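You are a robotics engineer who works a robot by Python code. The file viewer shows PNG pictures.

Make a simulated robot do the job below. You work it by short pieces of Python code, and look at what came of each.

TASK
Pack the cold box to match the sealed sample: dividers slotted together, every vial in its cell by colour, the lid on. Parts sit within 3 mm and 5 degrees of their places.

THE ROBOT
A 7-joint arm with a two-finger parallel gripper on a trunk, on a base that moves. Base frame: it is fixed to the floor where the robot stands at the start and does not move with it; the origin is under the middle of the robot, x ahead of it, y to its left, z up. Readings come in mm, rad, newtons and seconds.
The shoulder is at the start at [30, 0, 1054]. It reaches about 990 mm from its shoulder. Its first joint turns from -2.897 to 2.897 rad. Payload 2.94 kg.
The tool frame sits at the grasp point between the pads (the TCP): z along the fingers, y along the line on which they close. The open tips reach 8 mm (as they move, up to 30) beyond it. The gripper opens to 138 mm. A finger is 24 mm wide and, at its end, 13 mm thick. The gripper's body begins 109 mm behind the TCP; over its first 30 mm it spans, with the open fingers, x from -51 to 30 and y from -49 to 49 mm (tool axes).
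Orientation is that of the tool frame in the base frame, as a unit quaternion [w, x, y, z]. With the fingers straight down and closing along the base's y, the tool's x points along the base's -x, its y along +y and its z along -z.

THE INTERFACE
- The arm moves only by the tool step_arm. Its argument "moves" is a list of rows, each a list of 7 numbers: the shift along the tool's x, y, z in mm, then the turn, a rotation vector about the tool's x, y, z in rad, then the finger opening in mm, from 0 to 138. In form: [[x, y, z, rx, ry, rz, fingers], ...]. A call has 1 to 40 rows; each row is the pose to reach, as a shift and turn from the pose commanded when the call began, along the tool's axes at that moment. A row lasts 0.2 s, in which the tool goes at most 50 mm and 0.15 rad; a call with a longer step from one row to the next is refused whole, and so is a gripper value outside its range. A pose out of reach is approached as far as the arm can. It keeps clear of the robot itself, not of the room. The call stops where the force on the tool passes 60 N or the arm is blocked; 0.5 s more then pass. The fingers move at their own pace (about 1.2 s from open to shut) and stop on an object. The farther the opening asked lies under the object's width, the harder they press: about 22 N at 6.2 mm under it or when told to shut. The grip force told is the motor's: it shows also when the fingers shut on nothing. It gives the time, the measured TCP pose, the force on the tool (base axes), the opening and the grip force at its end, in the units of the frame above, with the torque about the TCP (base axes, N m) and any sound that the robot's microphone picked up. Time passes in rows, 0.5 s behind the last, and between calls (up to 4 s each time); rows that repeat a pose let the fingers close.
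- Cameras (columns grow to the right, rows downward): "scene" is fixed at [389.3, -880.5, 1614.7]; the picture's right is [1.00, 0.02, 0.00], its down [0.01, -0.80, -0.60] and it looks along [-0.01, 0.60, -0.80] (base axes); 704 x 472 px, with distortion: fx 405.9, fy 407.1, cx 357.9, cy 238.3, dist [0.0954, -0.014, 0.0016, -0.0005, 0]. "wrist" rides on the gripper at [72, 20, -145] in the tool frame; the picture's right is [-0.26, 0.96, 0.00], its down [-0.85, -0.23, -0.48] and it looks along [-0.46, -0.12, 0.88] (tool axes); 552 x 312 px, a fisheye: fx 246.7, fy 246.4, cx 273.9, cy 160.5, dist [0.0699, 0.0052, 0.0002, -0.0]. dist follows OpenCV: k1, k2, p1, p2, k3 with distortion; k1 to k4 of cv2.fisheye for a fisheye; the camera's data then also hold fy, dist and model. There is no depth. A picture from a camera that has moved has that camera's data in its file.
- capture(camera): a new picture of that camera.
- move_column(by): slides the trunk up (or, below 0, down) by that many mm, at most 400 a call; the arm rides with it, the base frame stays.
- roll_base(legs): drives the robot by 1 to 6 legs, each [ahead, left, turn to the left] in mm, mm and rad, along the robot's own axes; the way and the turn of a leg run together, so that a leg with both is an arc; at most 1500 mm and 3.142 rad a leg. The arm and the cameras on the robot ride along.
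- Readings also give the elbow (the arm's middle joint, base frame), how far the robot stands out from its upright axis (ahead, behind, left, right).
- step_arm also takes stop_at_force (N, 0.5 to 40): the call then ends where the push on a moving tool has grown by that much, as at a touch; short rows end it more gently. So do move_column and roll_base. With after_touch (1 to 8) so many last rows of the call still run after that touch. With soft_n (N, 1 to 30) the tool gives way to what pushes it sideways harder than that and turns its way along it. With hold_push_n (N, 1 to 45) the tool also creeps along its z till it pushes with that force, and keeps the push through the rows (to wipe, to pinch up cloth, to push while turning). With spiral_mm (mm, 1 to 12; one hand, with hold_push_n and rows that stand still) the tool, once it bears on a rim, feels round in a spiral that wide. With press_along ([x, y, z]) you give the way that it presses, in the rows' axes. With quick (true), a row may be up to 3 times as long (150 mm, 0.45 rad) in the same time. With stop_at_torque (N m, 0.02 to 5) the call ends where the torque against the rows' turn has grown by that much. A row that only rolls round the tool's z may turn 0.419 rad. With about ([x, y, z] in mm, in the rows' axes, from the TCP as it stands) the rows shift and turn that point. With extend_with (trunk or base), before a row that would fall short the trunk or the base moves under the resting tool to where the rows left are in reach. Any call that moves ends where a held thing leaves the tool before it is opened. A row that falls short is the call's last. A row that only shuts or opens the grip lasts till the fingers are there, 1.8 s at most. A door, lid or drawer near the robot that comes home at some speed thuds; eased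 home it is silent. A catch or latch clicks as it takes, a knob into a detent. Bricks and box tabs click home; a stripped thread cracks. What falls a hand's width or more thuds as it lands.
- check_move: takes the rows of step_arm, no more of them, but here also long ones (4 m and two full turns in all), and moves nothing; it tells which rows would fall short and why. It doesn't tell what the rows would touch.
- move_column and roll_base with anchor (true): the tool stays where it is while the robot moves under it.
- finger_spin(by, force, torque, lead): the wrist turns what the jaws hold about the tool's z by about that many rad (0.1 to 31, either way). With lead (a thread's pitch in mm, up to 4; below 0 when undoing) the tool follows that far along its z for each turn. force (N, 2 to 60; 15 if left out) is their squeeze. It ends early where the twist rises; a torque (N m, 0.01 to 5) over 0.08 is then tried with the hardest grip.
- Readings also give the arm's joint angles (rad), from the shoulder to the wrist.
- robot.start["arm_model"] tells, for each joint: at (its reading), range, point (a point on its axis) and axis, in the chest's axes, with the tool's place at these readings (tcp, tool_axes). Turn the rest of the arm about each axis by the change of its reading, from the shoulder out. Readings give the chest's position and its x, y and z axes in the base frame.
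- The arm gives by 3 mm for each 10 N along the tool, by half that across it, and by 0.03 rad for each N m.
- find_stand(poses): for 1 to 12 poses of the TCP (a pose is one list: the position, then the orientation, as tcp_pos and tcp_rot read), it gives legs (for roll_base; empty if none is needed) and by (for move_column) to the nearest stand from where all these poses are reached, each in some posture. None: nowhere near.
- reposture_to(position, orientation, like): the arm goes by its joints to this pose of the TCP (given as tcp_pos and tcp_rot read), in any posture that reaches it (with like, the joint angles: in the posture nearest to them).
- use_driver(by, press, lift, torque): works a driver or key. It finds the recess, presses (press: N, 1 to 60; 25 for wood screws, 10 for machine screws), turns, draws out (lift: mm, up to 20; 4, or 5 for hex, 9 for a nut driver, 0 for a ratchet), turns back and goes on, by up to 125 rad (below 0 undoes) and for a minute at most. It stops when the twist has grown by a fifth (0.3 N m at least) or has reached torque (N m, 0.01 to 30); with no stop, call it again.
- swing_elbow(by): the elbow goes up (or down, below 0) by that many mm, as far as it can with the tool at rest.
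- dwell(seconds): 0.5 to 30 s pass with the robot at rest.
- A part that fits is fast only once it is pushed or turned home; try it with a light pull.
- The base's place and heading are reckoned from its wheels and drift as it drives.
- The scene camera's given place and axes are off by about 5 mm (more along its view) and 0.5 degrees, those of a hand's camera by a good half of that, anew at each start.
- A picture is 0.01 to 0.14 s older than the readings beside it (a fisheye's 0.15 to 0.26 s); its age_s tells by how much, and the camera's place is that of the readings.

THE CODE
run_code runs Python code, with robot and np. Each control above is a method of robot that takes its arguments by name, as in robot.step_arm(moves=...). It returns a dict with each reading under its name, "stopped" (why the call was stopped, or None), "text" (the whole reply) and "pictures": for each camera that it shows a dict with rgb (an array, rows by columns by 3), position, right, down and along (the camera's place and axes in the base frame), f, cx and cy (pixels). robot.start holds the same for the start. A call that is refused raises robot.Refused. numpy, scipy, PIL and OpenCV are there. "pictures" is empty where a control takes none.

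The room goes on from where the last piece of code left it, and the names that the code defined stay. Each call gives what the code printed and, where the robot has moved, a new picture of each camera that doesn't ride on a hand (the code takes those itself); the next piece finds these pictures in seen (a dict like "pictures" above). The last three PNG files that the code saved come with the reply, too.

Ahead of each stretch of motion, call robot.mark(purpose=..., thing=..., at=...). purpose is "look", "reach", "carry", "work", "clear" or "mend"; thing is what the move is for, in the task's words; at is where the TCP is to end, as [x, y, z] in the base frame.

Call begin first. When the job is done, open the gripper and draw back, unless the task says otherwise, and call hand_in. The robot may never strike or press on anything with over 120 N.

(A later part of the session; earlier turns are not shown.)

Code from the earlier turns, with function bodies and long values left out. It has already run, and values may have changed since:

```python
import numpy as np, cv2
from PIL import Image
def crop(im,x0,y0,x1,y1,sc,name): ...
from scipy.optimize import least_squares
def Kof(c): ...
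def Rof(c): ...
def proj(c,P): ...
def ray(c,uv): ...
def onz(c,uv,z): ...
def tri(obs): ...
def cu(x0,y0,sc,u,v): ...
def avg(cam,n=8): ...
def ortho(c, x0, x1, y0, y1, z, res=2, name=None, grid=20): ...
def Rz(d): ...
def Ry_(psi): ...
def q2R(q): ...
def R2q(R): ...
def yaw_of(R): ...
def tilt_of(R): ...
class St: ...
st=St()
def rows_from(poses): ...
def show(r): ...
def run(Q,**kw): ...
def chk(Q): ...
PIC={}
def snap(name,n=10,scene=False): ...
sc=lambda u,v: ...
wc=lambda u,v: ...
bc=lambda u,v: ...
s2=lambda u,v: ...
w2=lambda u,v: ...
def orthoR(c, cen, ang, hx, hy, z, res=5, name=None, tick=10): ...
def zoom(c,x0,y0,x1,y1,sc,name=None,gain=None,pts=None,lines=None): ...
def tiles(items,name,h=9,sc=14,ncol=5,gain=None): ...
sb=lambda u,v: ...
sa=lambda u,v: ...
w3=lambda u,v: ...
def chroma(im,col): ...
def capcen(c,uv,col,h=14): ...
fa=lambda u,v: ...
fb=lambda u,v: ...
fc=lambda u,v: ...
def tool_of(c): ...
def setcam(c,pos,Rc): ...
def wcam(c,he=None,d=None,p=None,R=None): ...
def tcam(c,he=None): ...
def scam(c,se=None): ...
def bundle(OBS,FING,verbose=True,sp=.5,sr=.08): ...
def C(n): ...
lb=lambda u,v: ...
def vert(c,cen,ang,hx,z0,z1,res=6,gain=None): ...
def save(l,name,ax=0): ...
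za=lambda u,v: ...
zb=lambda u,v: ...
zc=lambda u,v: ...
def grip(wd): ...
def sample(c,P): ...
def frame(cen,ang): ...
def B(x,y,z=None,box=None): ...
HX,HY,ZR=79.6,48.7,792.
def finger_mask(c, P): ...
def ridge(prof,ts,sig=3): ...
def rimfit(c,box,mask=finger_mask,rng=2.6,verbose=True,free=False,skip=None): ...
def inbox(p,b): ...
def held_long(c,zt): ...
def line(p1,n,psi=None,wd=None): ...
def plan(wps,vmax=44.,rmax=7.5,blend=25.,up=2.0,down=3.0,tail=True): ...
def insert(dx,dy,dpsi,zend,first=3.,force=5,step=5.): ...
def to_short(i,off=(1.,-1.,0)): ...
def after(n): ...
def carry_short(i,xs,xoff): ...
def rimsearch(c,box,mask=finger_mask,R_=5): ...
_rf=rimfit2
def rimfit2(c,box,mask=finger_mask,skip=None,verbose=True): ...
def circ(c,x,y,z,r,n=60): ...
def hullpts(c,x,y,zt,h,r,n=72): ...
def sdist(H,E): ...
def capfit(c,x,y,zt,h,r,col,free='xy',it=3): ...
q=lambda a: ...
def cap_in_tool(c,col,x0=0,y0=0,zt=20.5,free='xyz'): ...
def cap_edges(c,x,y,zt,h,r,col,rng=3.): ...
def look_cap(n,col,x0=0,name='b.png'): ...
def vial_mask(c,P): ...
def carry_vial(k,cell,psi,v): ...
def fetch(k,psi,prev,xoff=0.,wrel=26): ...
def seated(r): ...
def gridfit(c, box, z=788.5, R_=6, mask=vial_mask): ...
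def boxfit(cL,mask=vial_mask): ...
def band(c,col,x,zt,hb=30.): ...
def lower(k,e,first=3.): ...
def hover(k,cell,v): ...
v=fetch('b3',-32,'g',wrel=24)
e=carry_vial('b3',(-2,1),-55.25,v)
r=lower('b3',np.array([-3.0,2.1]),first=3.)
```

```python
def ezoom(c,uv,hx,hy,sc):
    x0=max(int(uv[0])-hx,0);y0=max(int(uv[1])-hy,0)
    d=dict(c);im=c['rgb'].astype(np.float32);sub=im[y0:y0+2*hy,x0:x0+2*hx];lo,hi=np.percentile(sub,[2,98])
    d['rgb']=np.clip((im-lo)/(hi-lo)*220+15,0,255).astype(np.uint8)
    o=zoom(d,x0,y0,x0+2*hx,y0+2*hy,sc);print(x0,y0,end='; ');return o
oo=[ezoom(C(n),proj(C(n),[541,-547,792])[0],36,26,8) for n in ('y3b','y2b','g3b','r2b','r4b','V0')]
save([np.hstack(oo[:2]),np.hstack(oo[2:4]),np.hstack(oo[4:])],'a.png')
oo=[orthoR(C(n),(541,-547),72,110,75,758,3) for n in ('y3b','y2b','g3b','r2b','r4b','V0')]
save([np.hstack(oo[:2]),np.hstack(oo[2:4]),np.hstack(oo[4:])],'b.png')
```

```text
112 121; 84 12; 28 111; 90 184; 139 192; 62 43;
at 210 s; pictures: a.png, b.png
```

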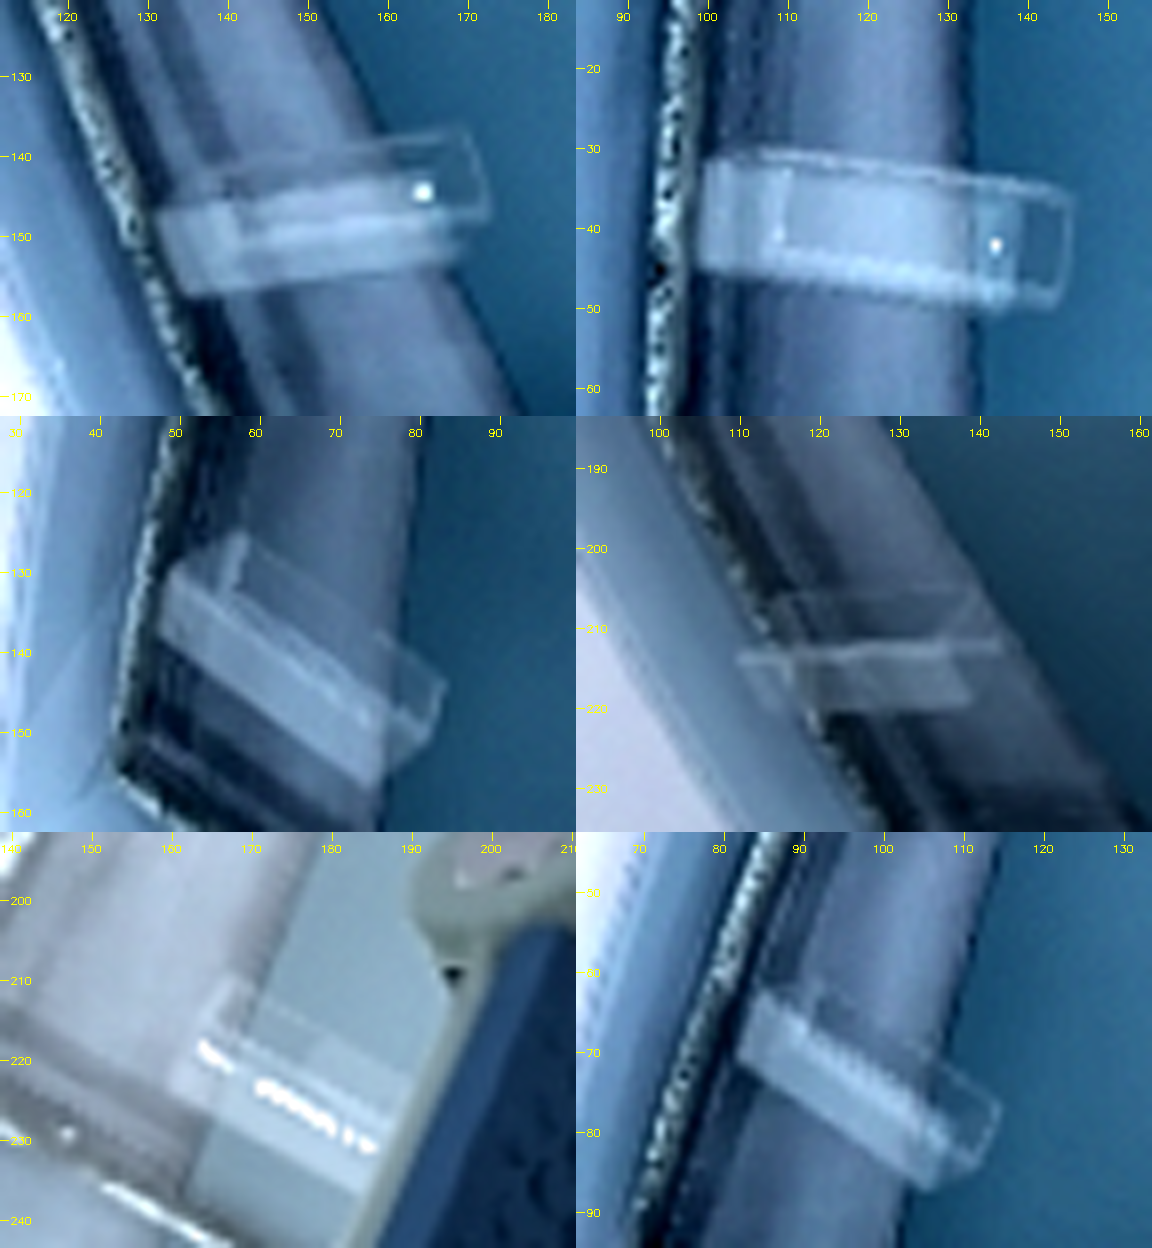

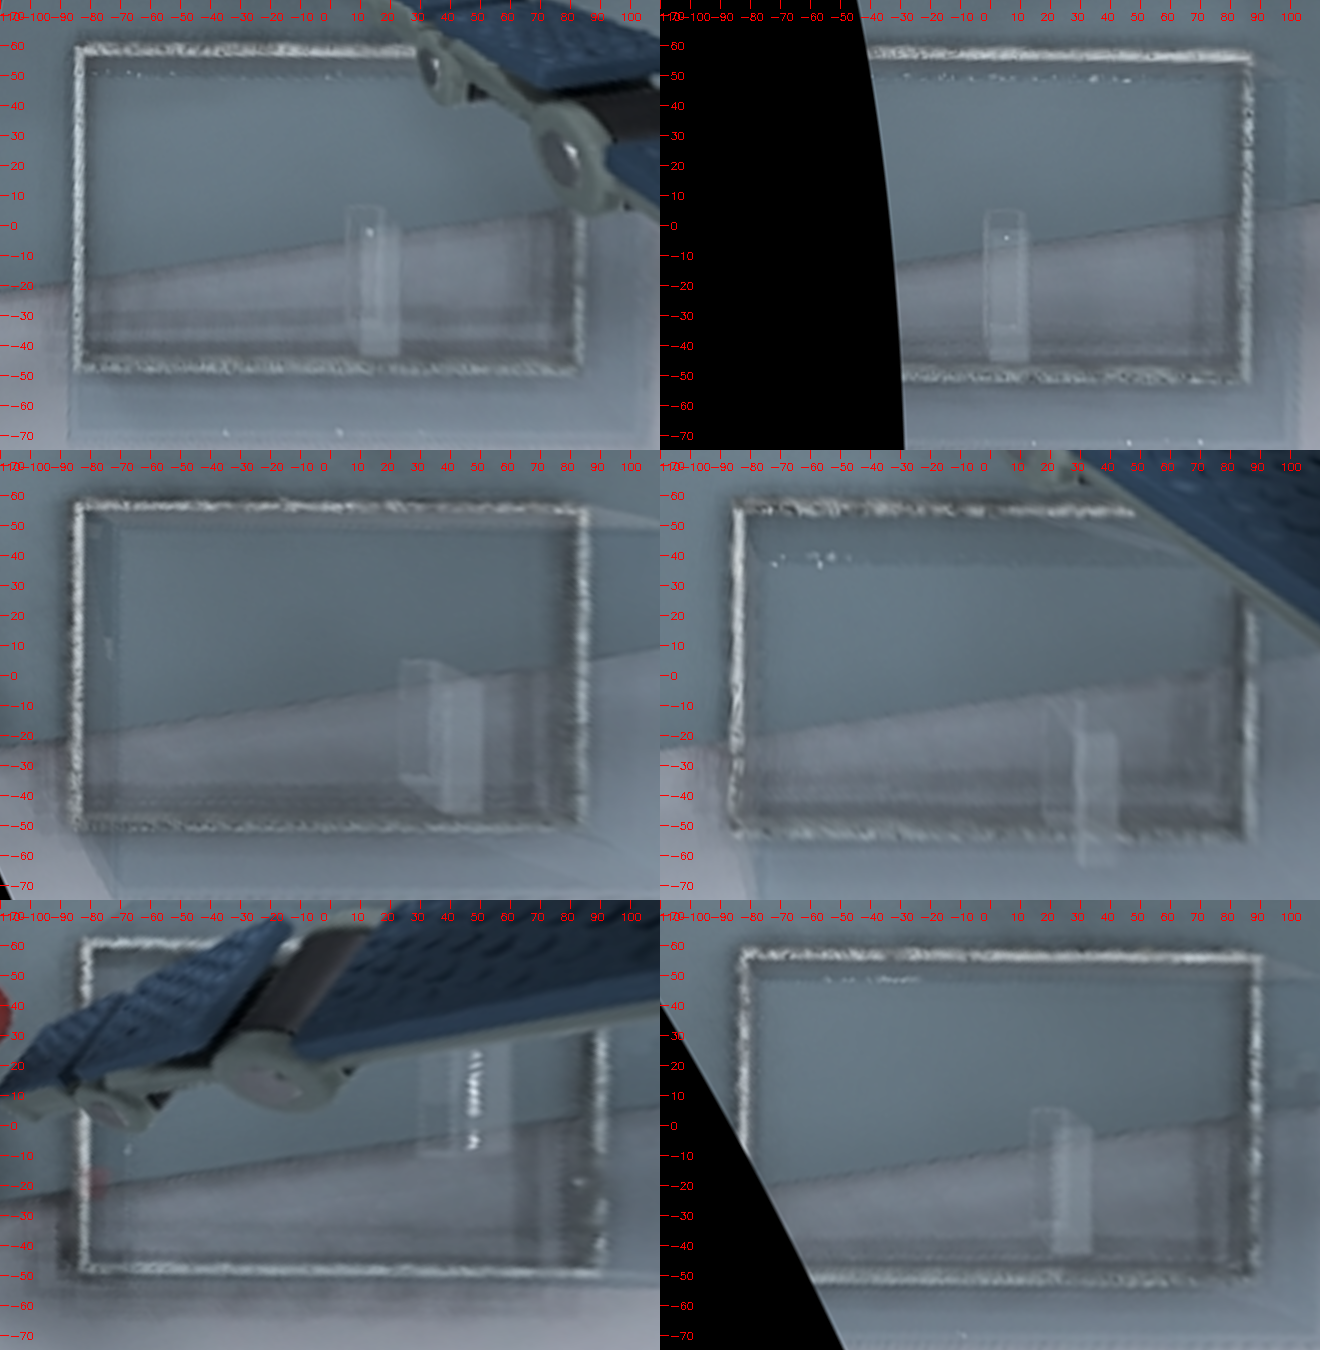

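```python
fL=frame((541,-547),72)
views={'y3b':dict(base=(11.5,-14),top=(16.7,-21.7),rim=(-.2,5.3)),'g3b':dict(base=(29,-14.5),top=(44.5,-23.5),rim=(0,3)),'y2b':dict(base=(4.7,-15),top=(6,-23),rim=(1.3,3.3)),'r2b':dict(base=(23.7,-28.5),top=(35.5,-41),rim=(1,1.3)),'V0':dict(base=(19.5,-14),top=(27,-21.5),rim=(3.5,2.6))}
for key in ('rim','base','top'):
    print(key,tri([(C(n),proj(C(n),fL(*v[key],758))[0]) for n,v in views.items()]))
def lidwire(c,cen,ang,z0,parts):
    f=frame(cen,ang);L=[]
    for hx,hy,za,zb in parts:
        for z in (za,zb):
            t=np.linspace(-1,1,12);o=np.ones(12)
            L.append(proj(c,f(np.r_[t*hx,o*hx,-t*hx,-o*hx],np.r_[-o*hy,t*hy,o*hy,-t*hy],np.full(48,z0+z))))
    return L
cS=C('S0d')
zoom(cS,0,0,150,190,6,'a.png',.8)
zoom(C('L1b'),0,0,100,80,8,'b.png',.8)
zoom(C('S0e'),0,0,120,210,5,'c.png',.8);
```

```text
rim (array([ 538.2 , -545.06,  758.24]), [2.126970906328819, 0.9197122988482928, 0.36525880901482966, 1.2593668479889573, 1.806664568613301])
base (array([ 537.96, -545.46,  789.03]), [1.7057923361268141, 1.247131167189775, 0.44591244577744743, 1.901875189418294, 1.8571480333795969])
top (array([ 536.82, -545.44,  801.64]), [2.2841720283873763, 0.8910652152296487, 0.2913855301600565, 1.2546492039784707, 1.8503951601069775])
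at 210 s; pictures: a.png, b.png, c.png
```

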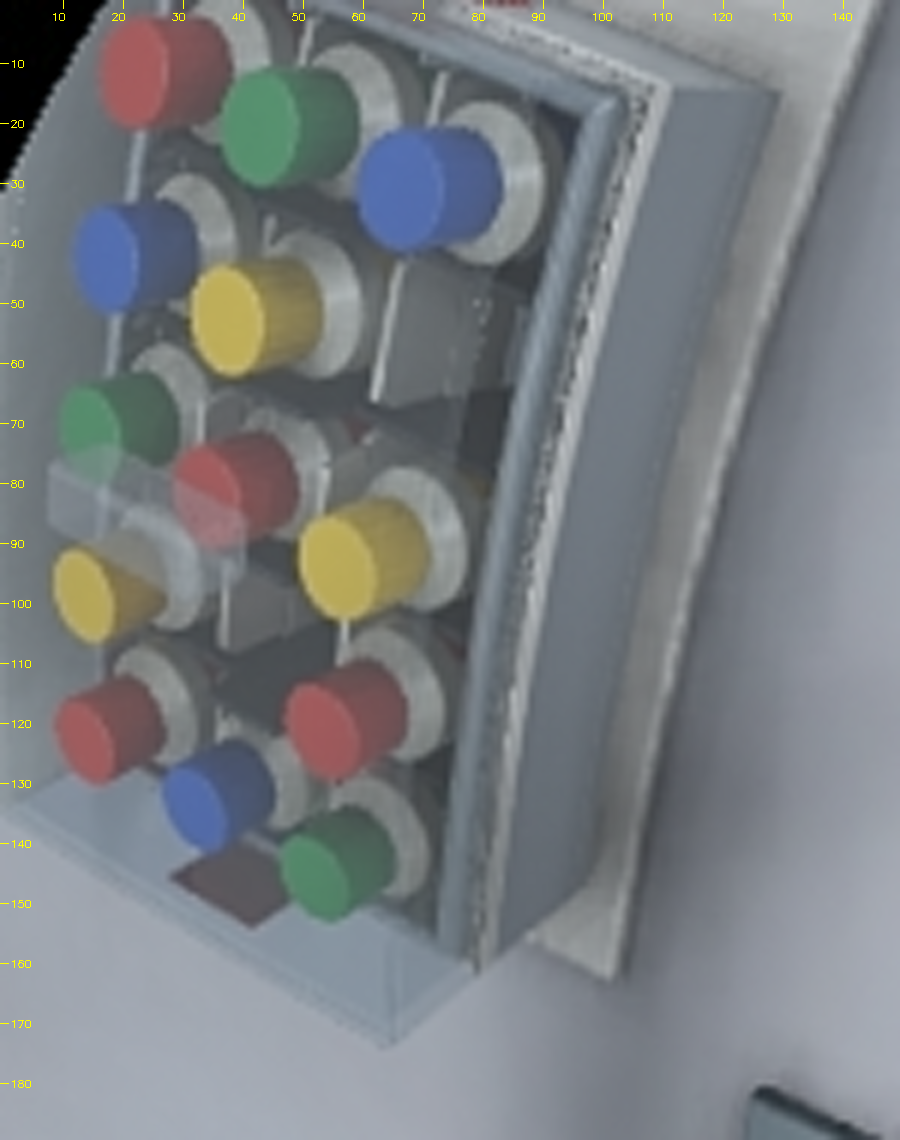

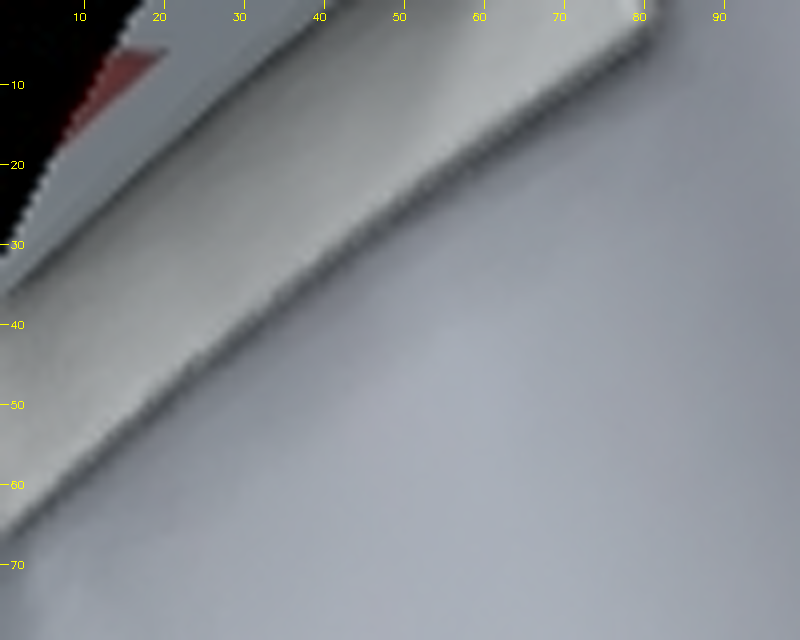

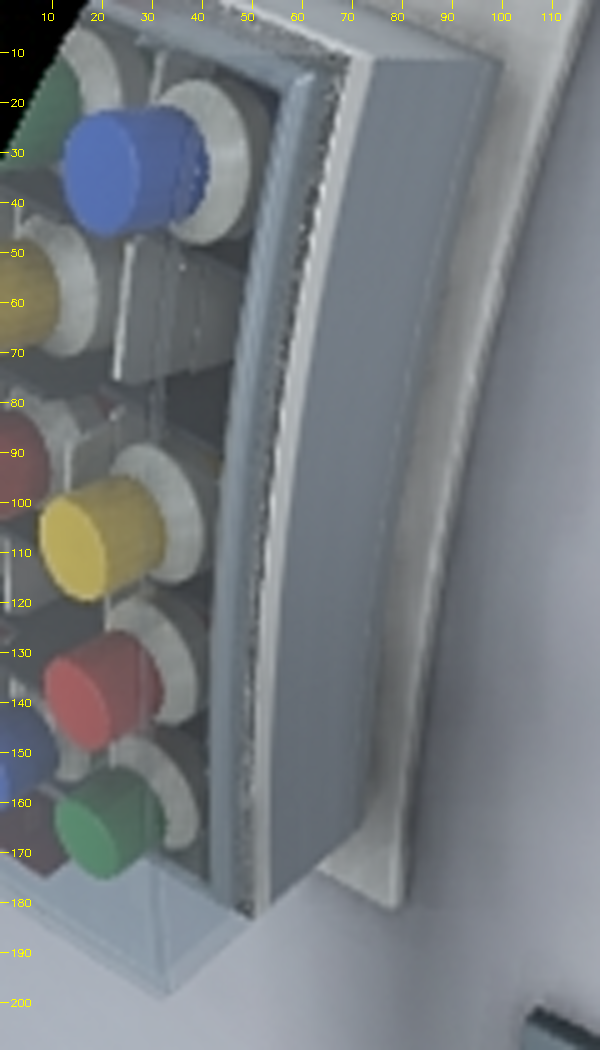

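```python
robot.mark(purpose='clear',thing='blue vial',at=[st.p[0],st.p[1],868.])
grip(26)
g=np.array([538.,-545.6,822.])
robot.mark(purpose='reach',thing='lid',at=g.tolist())
r=run(plan([((st.p[0],st.p[1],872),st.psi,26),((g[0],g[1],870),-18.4,26),(g,-18.4,26)],blend=[20,24],up=2.5))
c=snap('lidb',10,scene=True);cL=C('lidb');print(cL['tp'],yaw_of(cL['tR']),tilt_of(cL['tR']))
crop(c['rgb'],0,0,552,312,2.5,'a.png')
tc=tcam(c)
save([orthoR(tc,(0,0),90,100,70,64.,5),orthoR(tc,(0,0),90,100,30,20.,5),orthoR(tc,(0,0),90,100,30,33.,5)],'b.png')
save([orthoR(C('lidb_s'),(443,-234),34.7,95,62,811,5),orthoR(C('lidb_s'),(727,-180),80.6,95,62,811,5)],'c.png')
```

```text
t 210.7 tcp [374.4, -247.4, 830.8] yaw -55.54 tilt [-0.15 -0.05] cmd [ 374.34 -246.98  830.5 ] -55.25 F [0.1, 0.7, 0.5] T [0.0, 0.03, 0.01] w 25.7 0.0 stop None
    mean force: [-0.09, 0.45, 0.34]
    joint angles: [-2.44, -0.653, -2.135, 2.112, -0.782, 0.815, 1.765]
    joints allow a turn about the tool's z of: [1.571, -5.061]
t 213.8 tcp [538.9, -545.5, 824.3] yaw -18.76 tilt [-0.38 -0.17] cmd [ 538.  -545.6  822. ] -18.40 F [-0.7, 0.5, 0.6] T [0.03, -0.02, -0.02] w 25.7 0.1 stop None
    joint angles: [-2.22, -1.148, -2.115, 1.223, -0.963, 1.269, 0.412]
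    joints allow a turn about the tool's z of: [2.793, -3.491]
[ 537.87 -545.55  823.83] -18.627548298120836 [-0.46 -0.17]
at 214 s; pictures: scene, a.png, b.png, c.png
```

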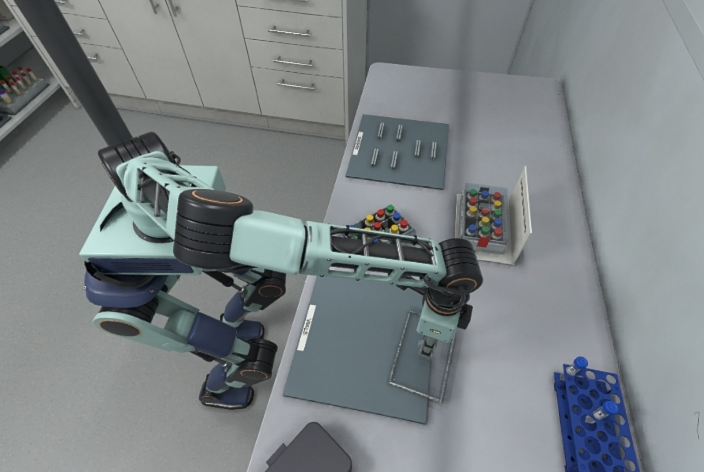

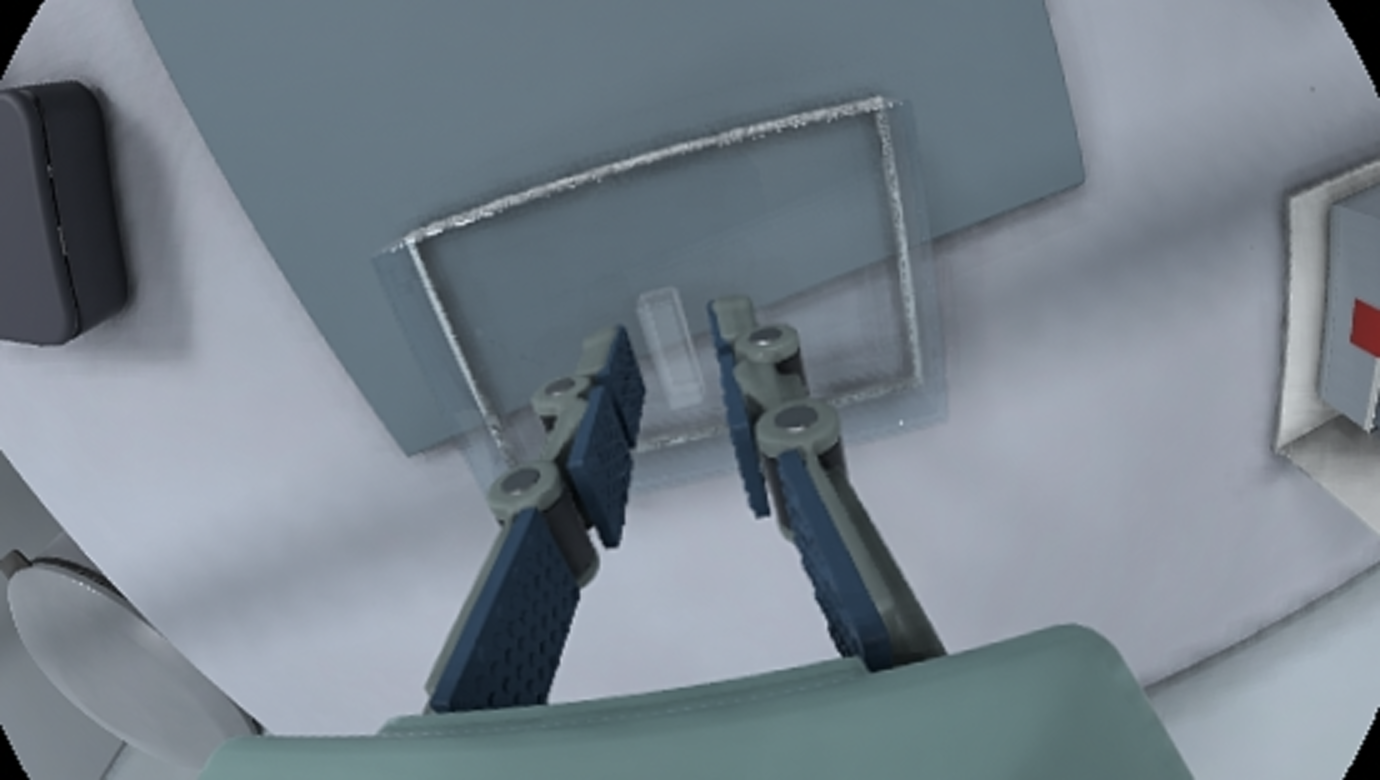

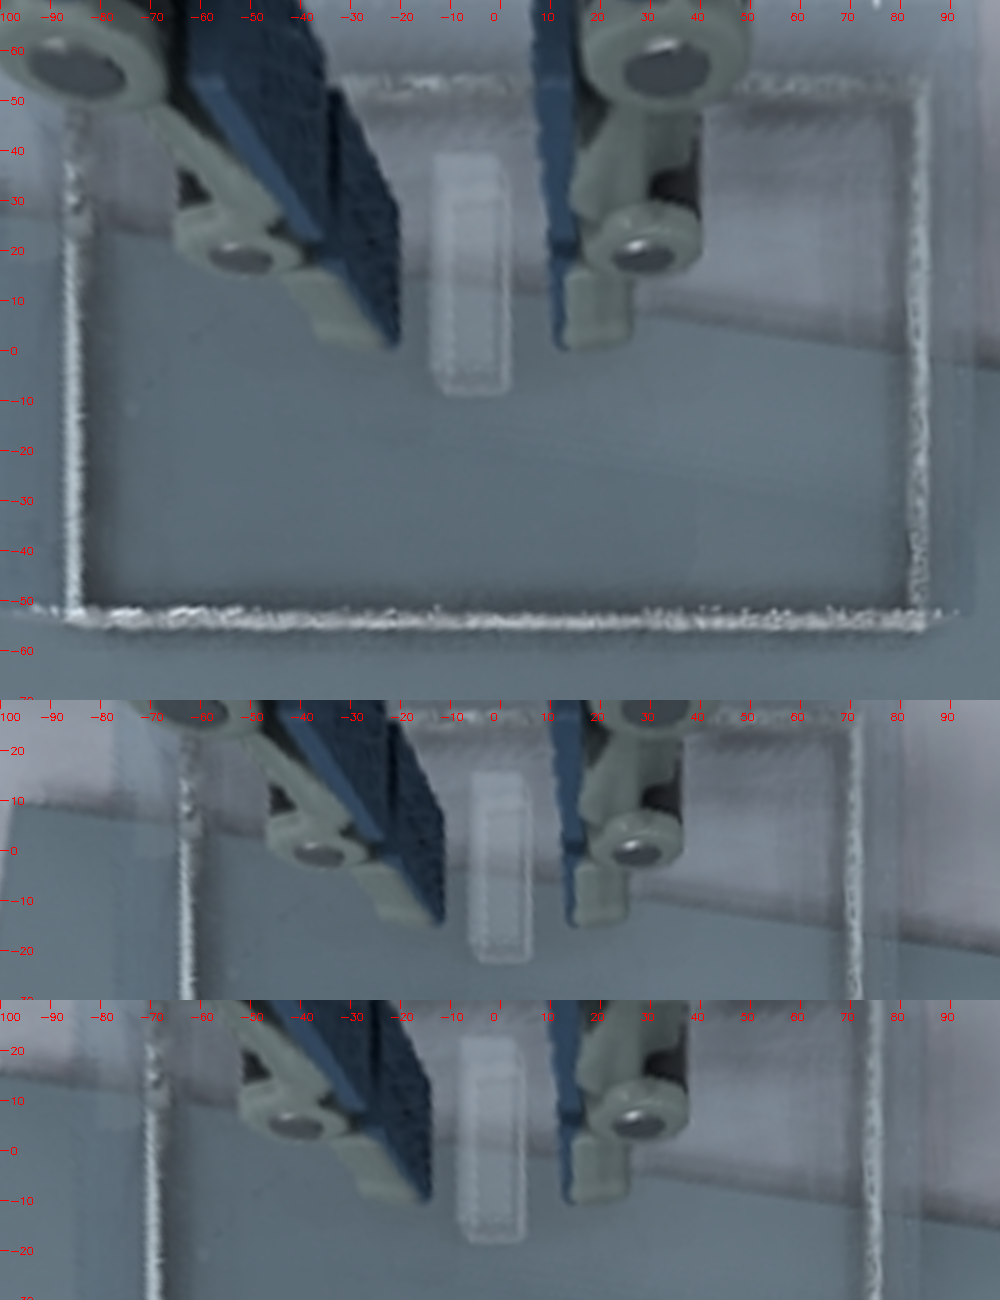

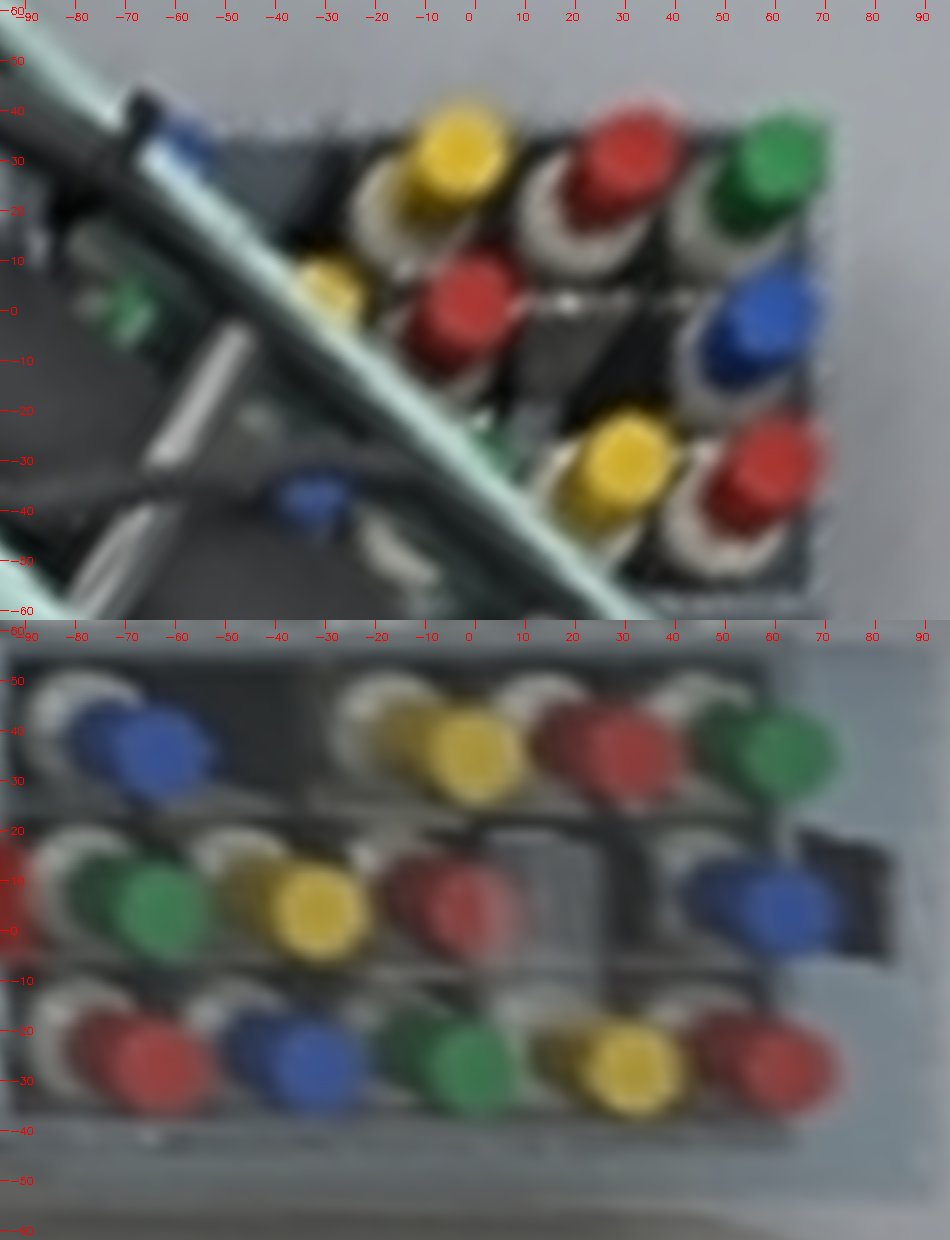

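```python
r=grip(3)
c=snap('lidc',10)
def lidfit(c,z0=64.5,init=(0,0,0),hx=53.5,hy=84.5,sides=(0,1,2,3),verbose=True):
    # band ridge in the tool frame; returns x,y,angle,z
    tc=tcam(c);b=np.array(init,float);z=z0
    for it in range(3):
        f=frame(b,b[2]);obs=[];ts=np.arange(-3,3.01,.2)
        for side,(ax,sg) in enumerate([(0,-1),(0,1),(1,-1),(1,1)]):
            if side not in sides: continue
            L=hy if ax==0 else hx
            for u in np.arange(-L+8,L-7,4.):
                U,T=np.meshgrid(u+np.linspace(-3,3,13),ts)
                P=f(sg*hx+T,U,z+0*T) if ax==0 else f(U,sg*hy+T,z+0*T)
                if finger_mask(tc,P[[0,-1]][:,[0,-1]]).any(): continue
                t,g=ridge(sample(tc,P).mean(1),ts,5)
                if g>.1: obs.append((ax,sg,u,t))
        O=np.array(obs)
        def res(x):
            a=np.radians(x[2]);return np.where(O[:,0]==0,O[:,3]-x[0]+a*O[:,2]-O[:,1]*x[3]*hx/100,O[:,3]-x[1]-a*O[:,2]-O[:,1]*x[3]*hy/100)
        o=least_squares(lambda x:np.r_[res(x),x[3]*.1],np.zeros(4),loss='cauchy',f_scale=.3)
        cen=f(o.x[0],o.x[1],z);cen=tc['position']+(cen-tc['position'])/(1+o.x[3]/100);b=np.r_[cen[:2],b[2]+o.x[2]];z=cen[2]
    if verbose:
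        e=res(o.x);print('lid in tool',b,'z %.1f'%z,[(int(m.sum()),round(float(np.median(e[m])),2)) for m in [(O[:,0]==a)&(O[:,1]==s_) for a,s_ in [(0,-1),(0,1),(1,-1),(1,1)]] if m.any()])
    return b,z
lidfit(PIC['lidb']);lb_,lz=lidfit(c)
assert 7<r['width']<13
BOX=np.array([440.8,-236.7,34.7]);e2=B(0,1)-B(0,0);e1=B(1,0)-B(0,0)
psi=BOX[2]-90+lb_[2]
tg=B(0,0,868.)-Ry_(psi)@np.array([lb_[0],lb_[1],0])
robot.mark(purpose='carry',thing='lid',at=[tg[0],tg[1],852.])
r=run(plan([((st.p[0],st.p[1],906),st.psi,3),((tg[0],tg[1],906),psi,3),(tg,psi,3)],blend=[40,16],vmax=38))
c=snap('lidd',12);cL=C('lidd');print(cL['tp'],yaw_of(cL['tR']),tilt_of(cL['tR']))
crop(c['rgb'],100,20,440,240,4,'a.png')
save([orthoR(tcam(PIC[n]),(0,0),90,100,65,lz,5.5) for n in ('lidc','lidd')],'b.png')
```

```text
t 214.6 tcp [538.9, -545.6, 824.1] yaw -18.76 tilt [-0.38 -0.17] cmd [ 538.  -545.6  822. ] -18.40 F [-0.5, 0.0, 0.0] T [-0.02, 0.01, 0.0] w 12.1 19.0 stop None
    mean force: [0.13, 0.04, -0.01]
    joint angles: [-2.22, -1.148, -2.115, 1.225, -0.965, 1.267, 0.412]
    joints allow a turn about the tool's z of: [2.793, -3.491]
lid in tool [ 1.03 -0.45 -0.02] z 62.8 [(8, 0.43), (39, -0.02), (22, 0.0), (23, -0.02)]
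lid in tool [ 0.59  0.13 -0.12] z 62.9 [(9, -0.14), (39, 0.02), (22, 0.02), (23, -0.05)]
t 218.0 tcp [442.1, -236.4, 869.5] yaw -55.69 tilt [0. 0.] cmd [ 441.03 -237.26  868.  ] -55.42 F [-0.1, 0.0, -1.6] T [0.01, 0.01, -0.04] w 12.1 18.4 stop None
    joint angles: [-2.51, -0.728, -2.117, 1.857, -0.744, 0.998, 1.688]
    joints allow a turn about the tool's z of: [1.571, -5.061]
[ 441.   -236.66  869.17] -55.54167355333537 [-0.04  0.01]
at 218 s; pictures: scene, a.png, b.png
```

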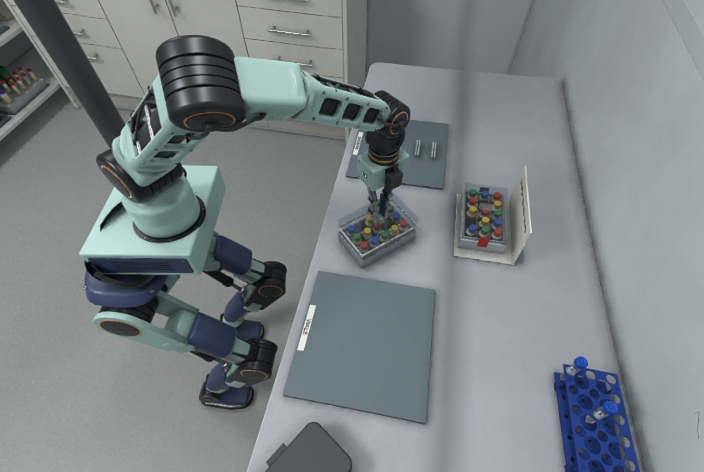

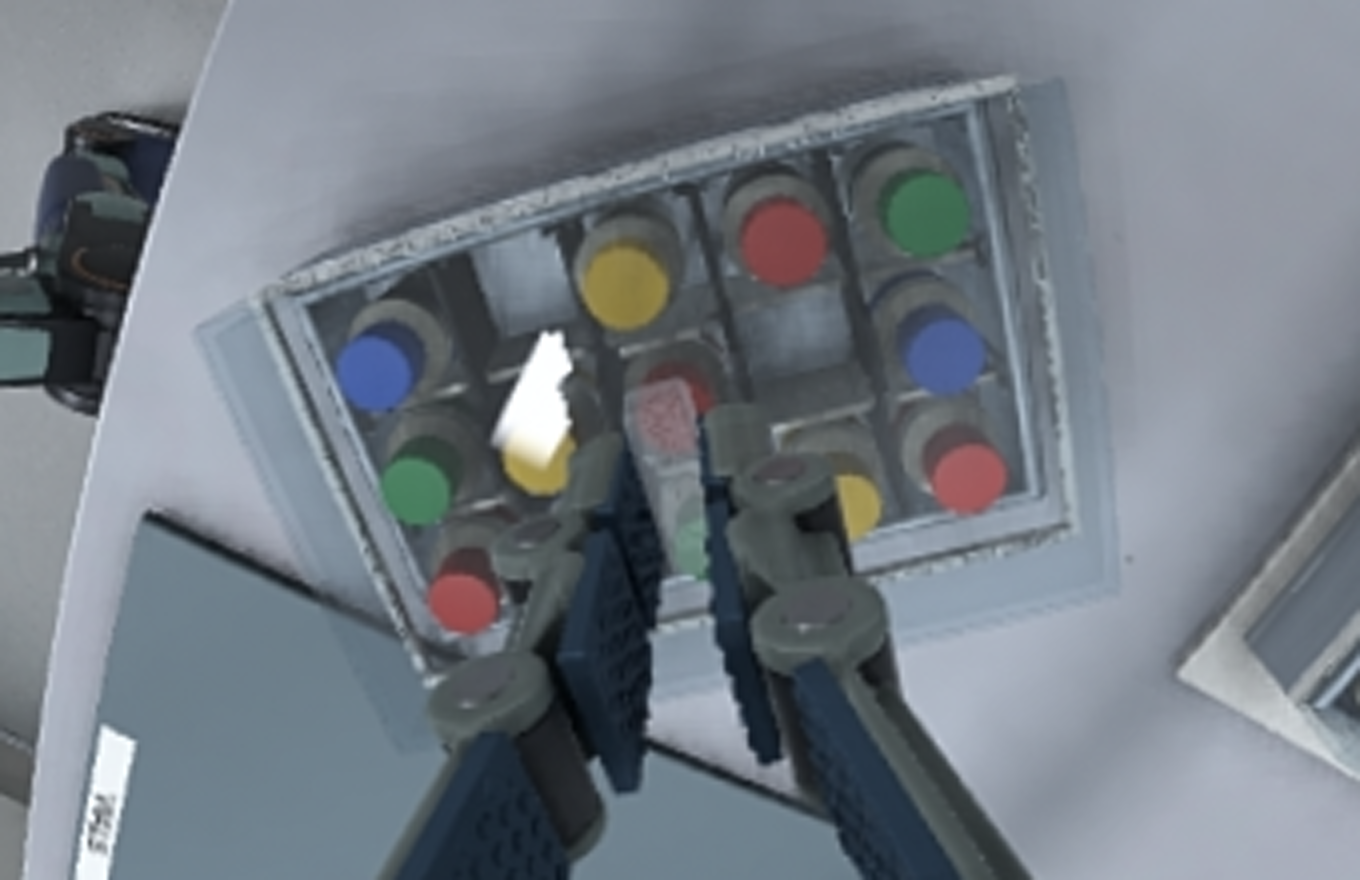

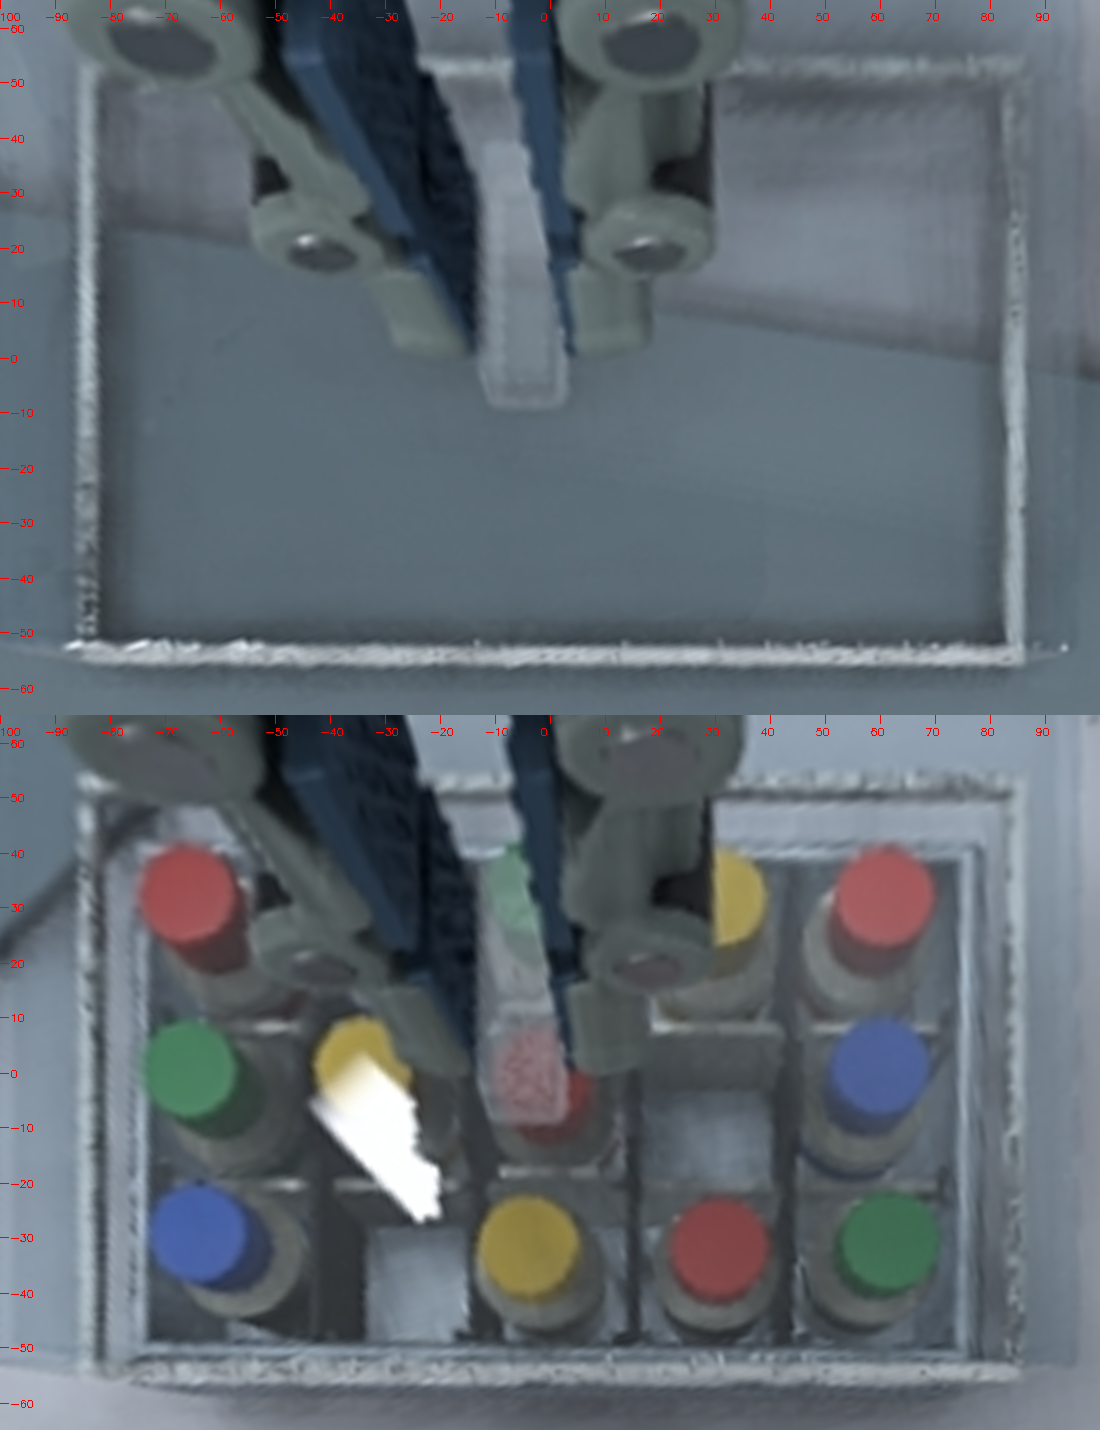

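```python
cL=C('lidd')
b,z=_rf(cL,BOX,vial_mask,2.0,None,True)
b2,z2=_rf(cL,BOX,vial_mask,2.0,lambda s_,u:s_==3,True)
bg=gridfit(cL,BOX);print(bg)
p,R=cL['tp'],cL['tR'];lc=p+R@[lb_[0],lb_[1],lz+3]
for bb in (b,b2,bg): print('lid centre in box',inbox(lc,bb),'angle',yaw_of(R)-lb_[2]+90-bb[2])
print(lc[2]-z)
o=orthoR(cL,b,b[2],95,62,z,6)
cv2.rectangle(o,(int((95-HX)*6),int((62-HY)*6)),(int((95+HX)*6),int((62+HY)*6)),(255,0,0),1)
Image.fromarray(o).save('a.png')
# height of the ledge, from a picture that shows the box's side
save([vert(C('b3e'),B(0,53.3),BOX[2],95,745,800,6),vert(C('r4e'),B(0,-53.3),BOX[2],95,745,800,6)],'b.png')
```

```text
rim [ 439.78 -236.72   34.88] z 792.7 n [24, 29, 5, 47] mad 0.10
rim [ 439.53 -236.35   34.95] z 792.7 n [24, 29, 5, 0] mad 0.08
[ 440.04 -236.92   34.7 ]
lid centre in box [ 1.13 -0.02] angle -0.30121140647232636
lid centre in box [ 1.12 -0.47] angle -0.37336908639564115
lid centre in box [1.03 0.29] angle -0.11983542027674332
10.59647504338659
at 218 s; pictures: a.png, b.png
```

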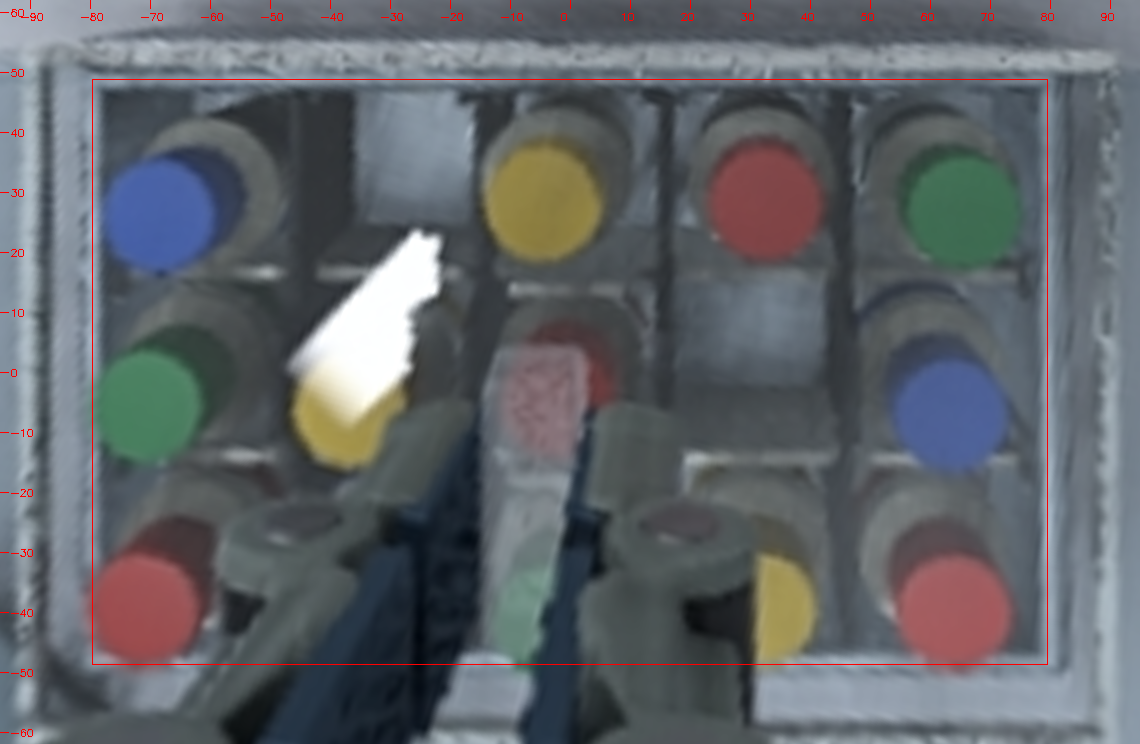

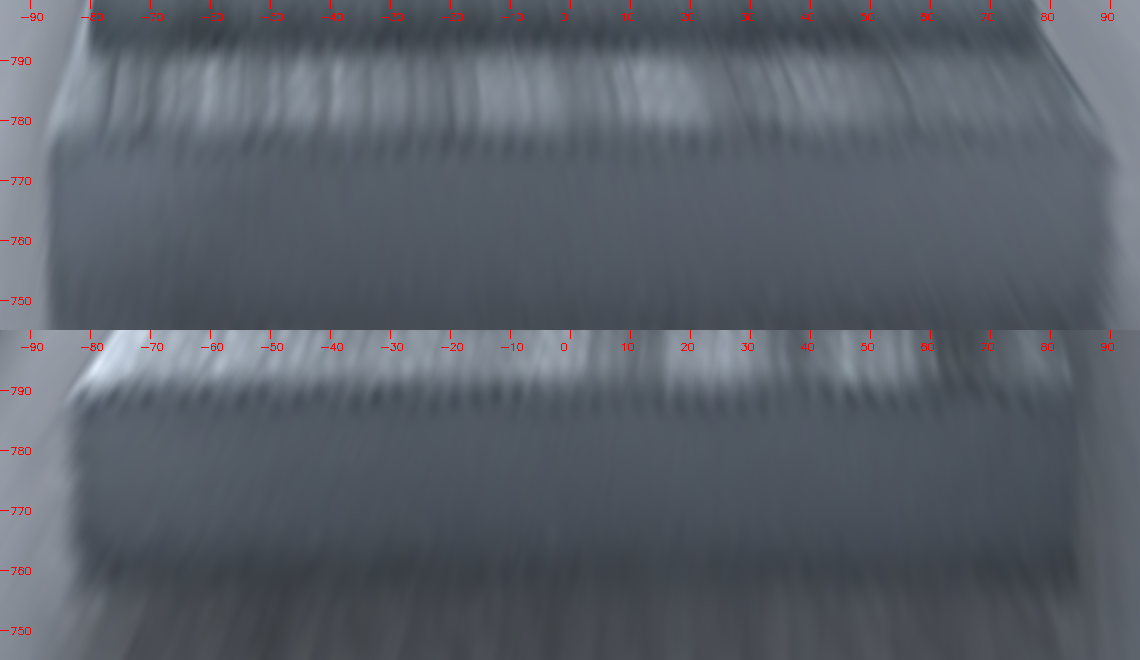

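```python
robot.mark(purpose='carry',thing='lid',at=[st.p[0],st.p[1],851.])
r=insert(-.9,0,.2,845.,first=3.,force=8,step=3.)
c=snap('lide',12,scene=True);cL=C('lide');print(cL['tp'],yaw_of(cL['tR']),tilt_of(cL['tR']))
b,z=_rf(cL,BOX,vial_mask,2.0,lambda s_,u:s_==3,True)
lidfit(c,lz,lb_)
p,R=cL['tp'],cL['tR'];lc=p+R@[lb_[0],lb_[1],lz+3];print(inbox(lc,b),lc[2]-z)
crop(c['rgb'],100,20,440,240,4,'a.png')
crop(PIC['lide_s']['rgb'],330,185,530,275,7,'b.png')
```

```text
t 220.5 tcp [440.6, -237.8, 851.7] yaw -55.54 tilt [-0.15 -0.05] cmd [ 440.29 -237.77  845.  ] -55.22 F [-0.5, -0.5, 0.9] T [0.03, 0.03, -0.01] w 12.1 18.5 stop stopped in row 9: the force on the tool changed by as much as was asked; the commanded pose now lies on the row's line, as far along as the tool got
    joint angles: [-2.496, -0.782, -2.098, 1.869, -0.812, 0.993, 1.735]
    joints allow a turn about the tool's z of: [1.571, -5.061]
    stopped in row 9: the force on the tool changed by as much as was asked; the commanded pose now lies on the row's line, as far along as the tool got
[ 440.2  -237.2   851.91] -55.55290301785557 [-0.23  0.15]
rim [ 439.32 -235.78   34.76] z 793.7 n [24, 29, 6, 0] mad 0.08
lid in tool [ 1.2  -0.16 -0.33] z 60.9 [(5, 0.23), (39, -0.03), (22, -0.04), (7, 0.17)]
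[-0.07 -0.79] -7.675766107971526
at 221 s; pictures: scene, a.png, b.png
```

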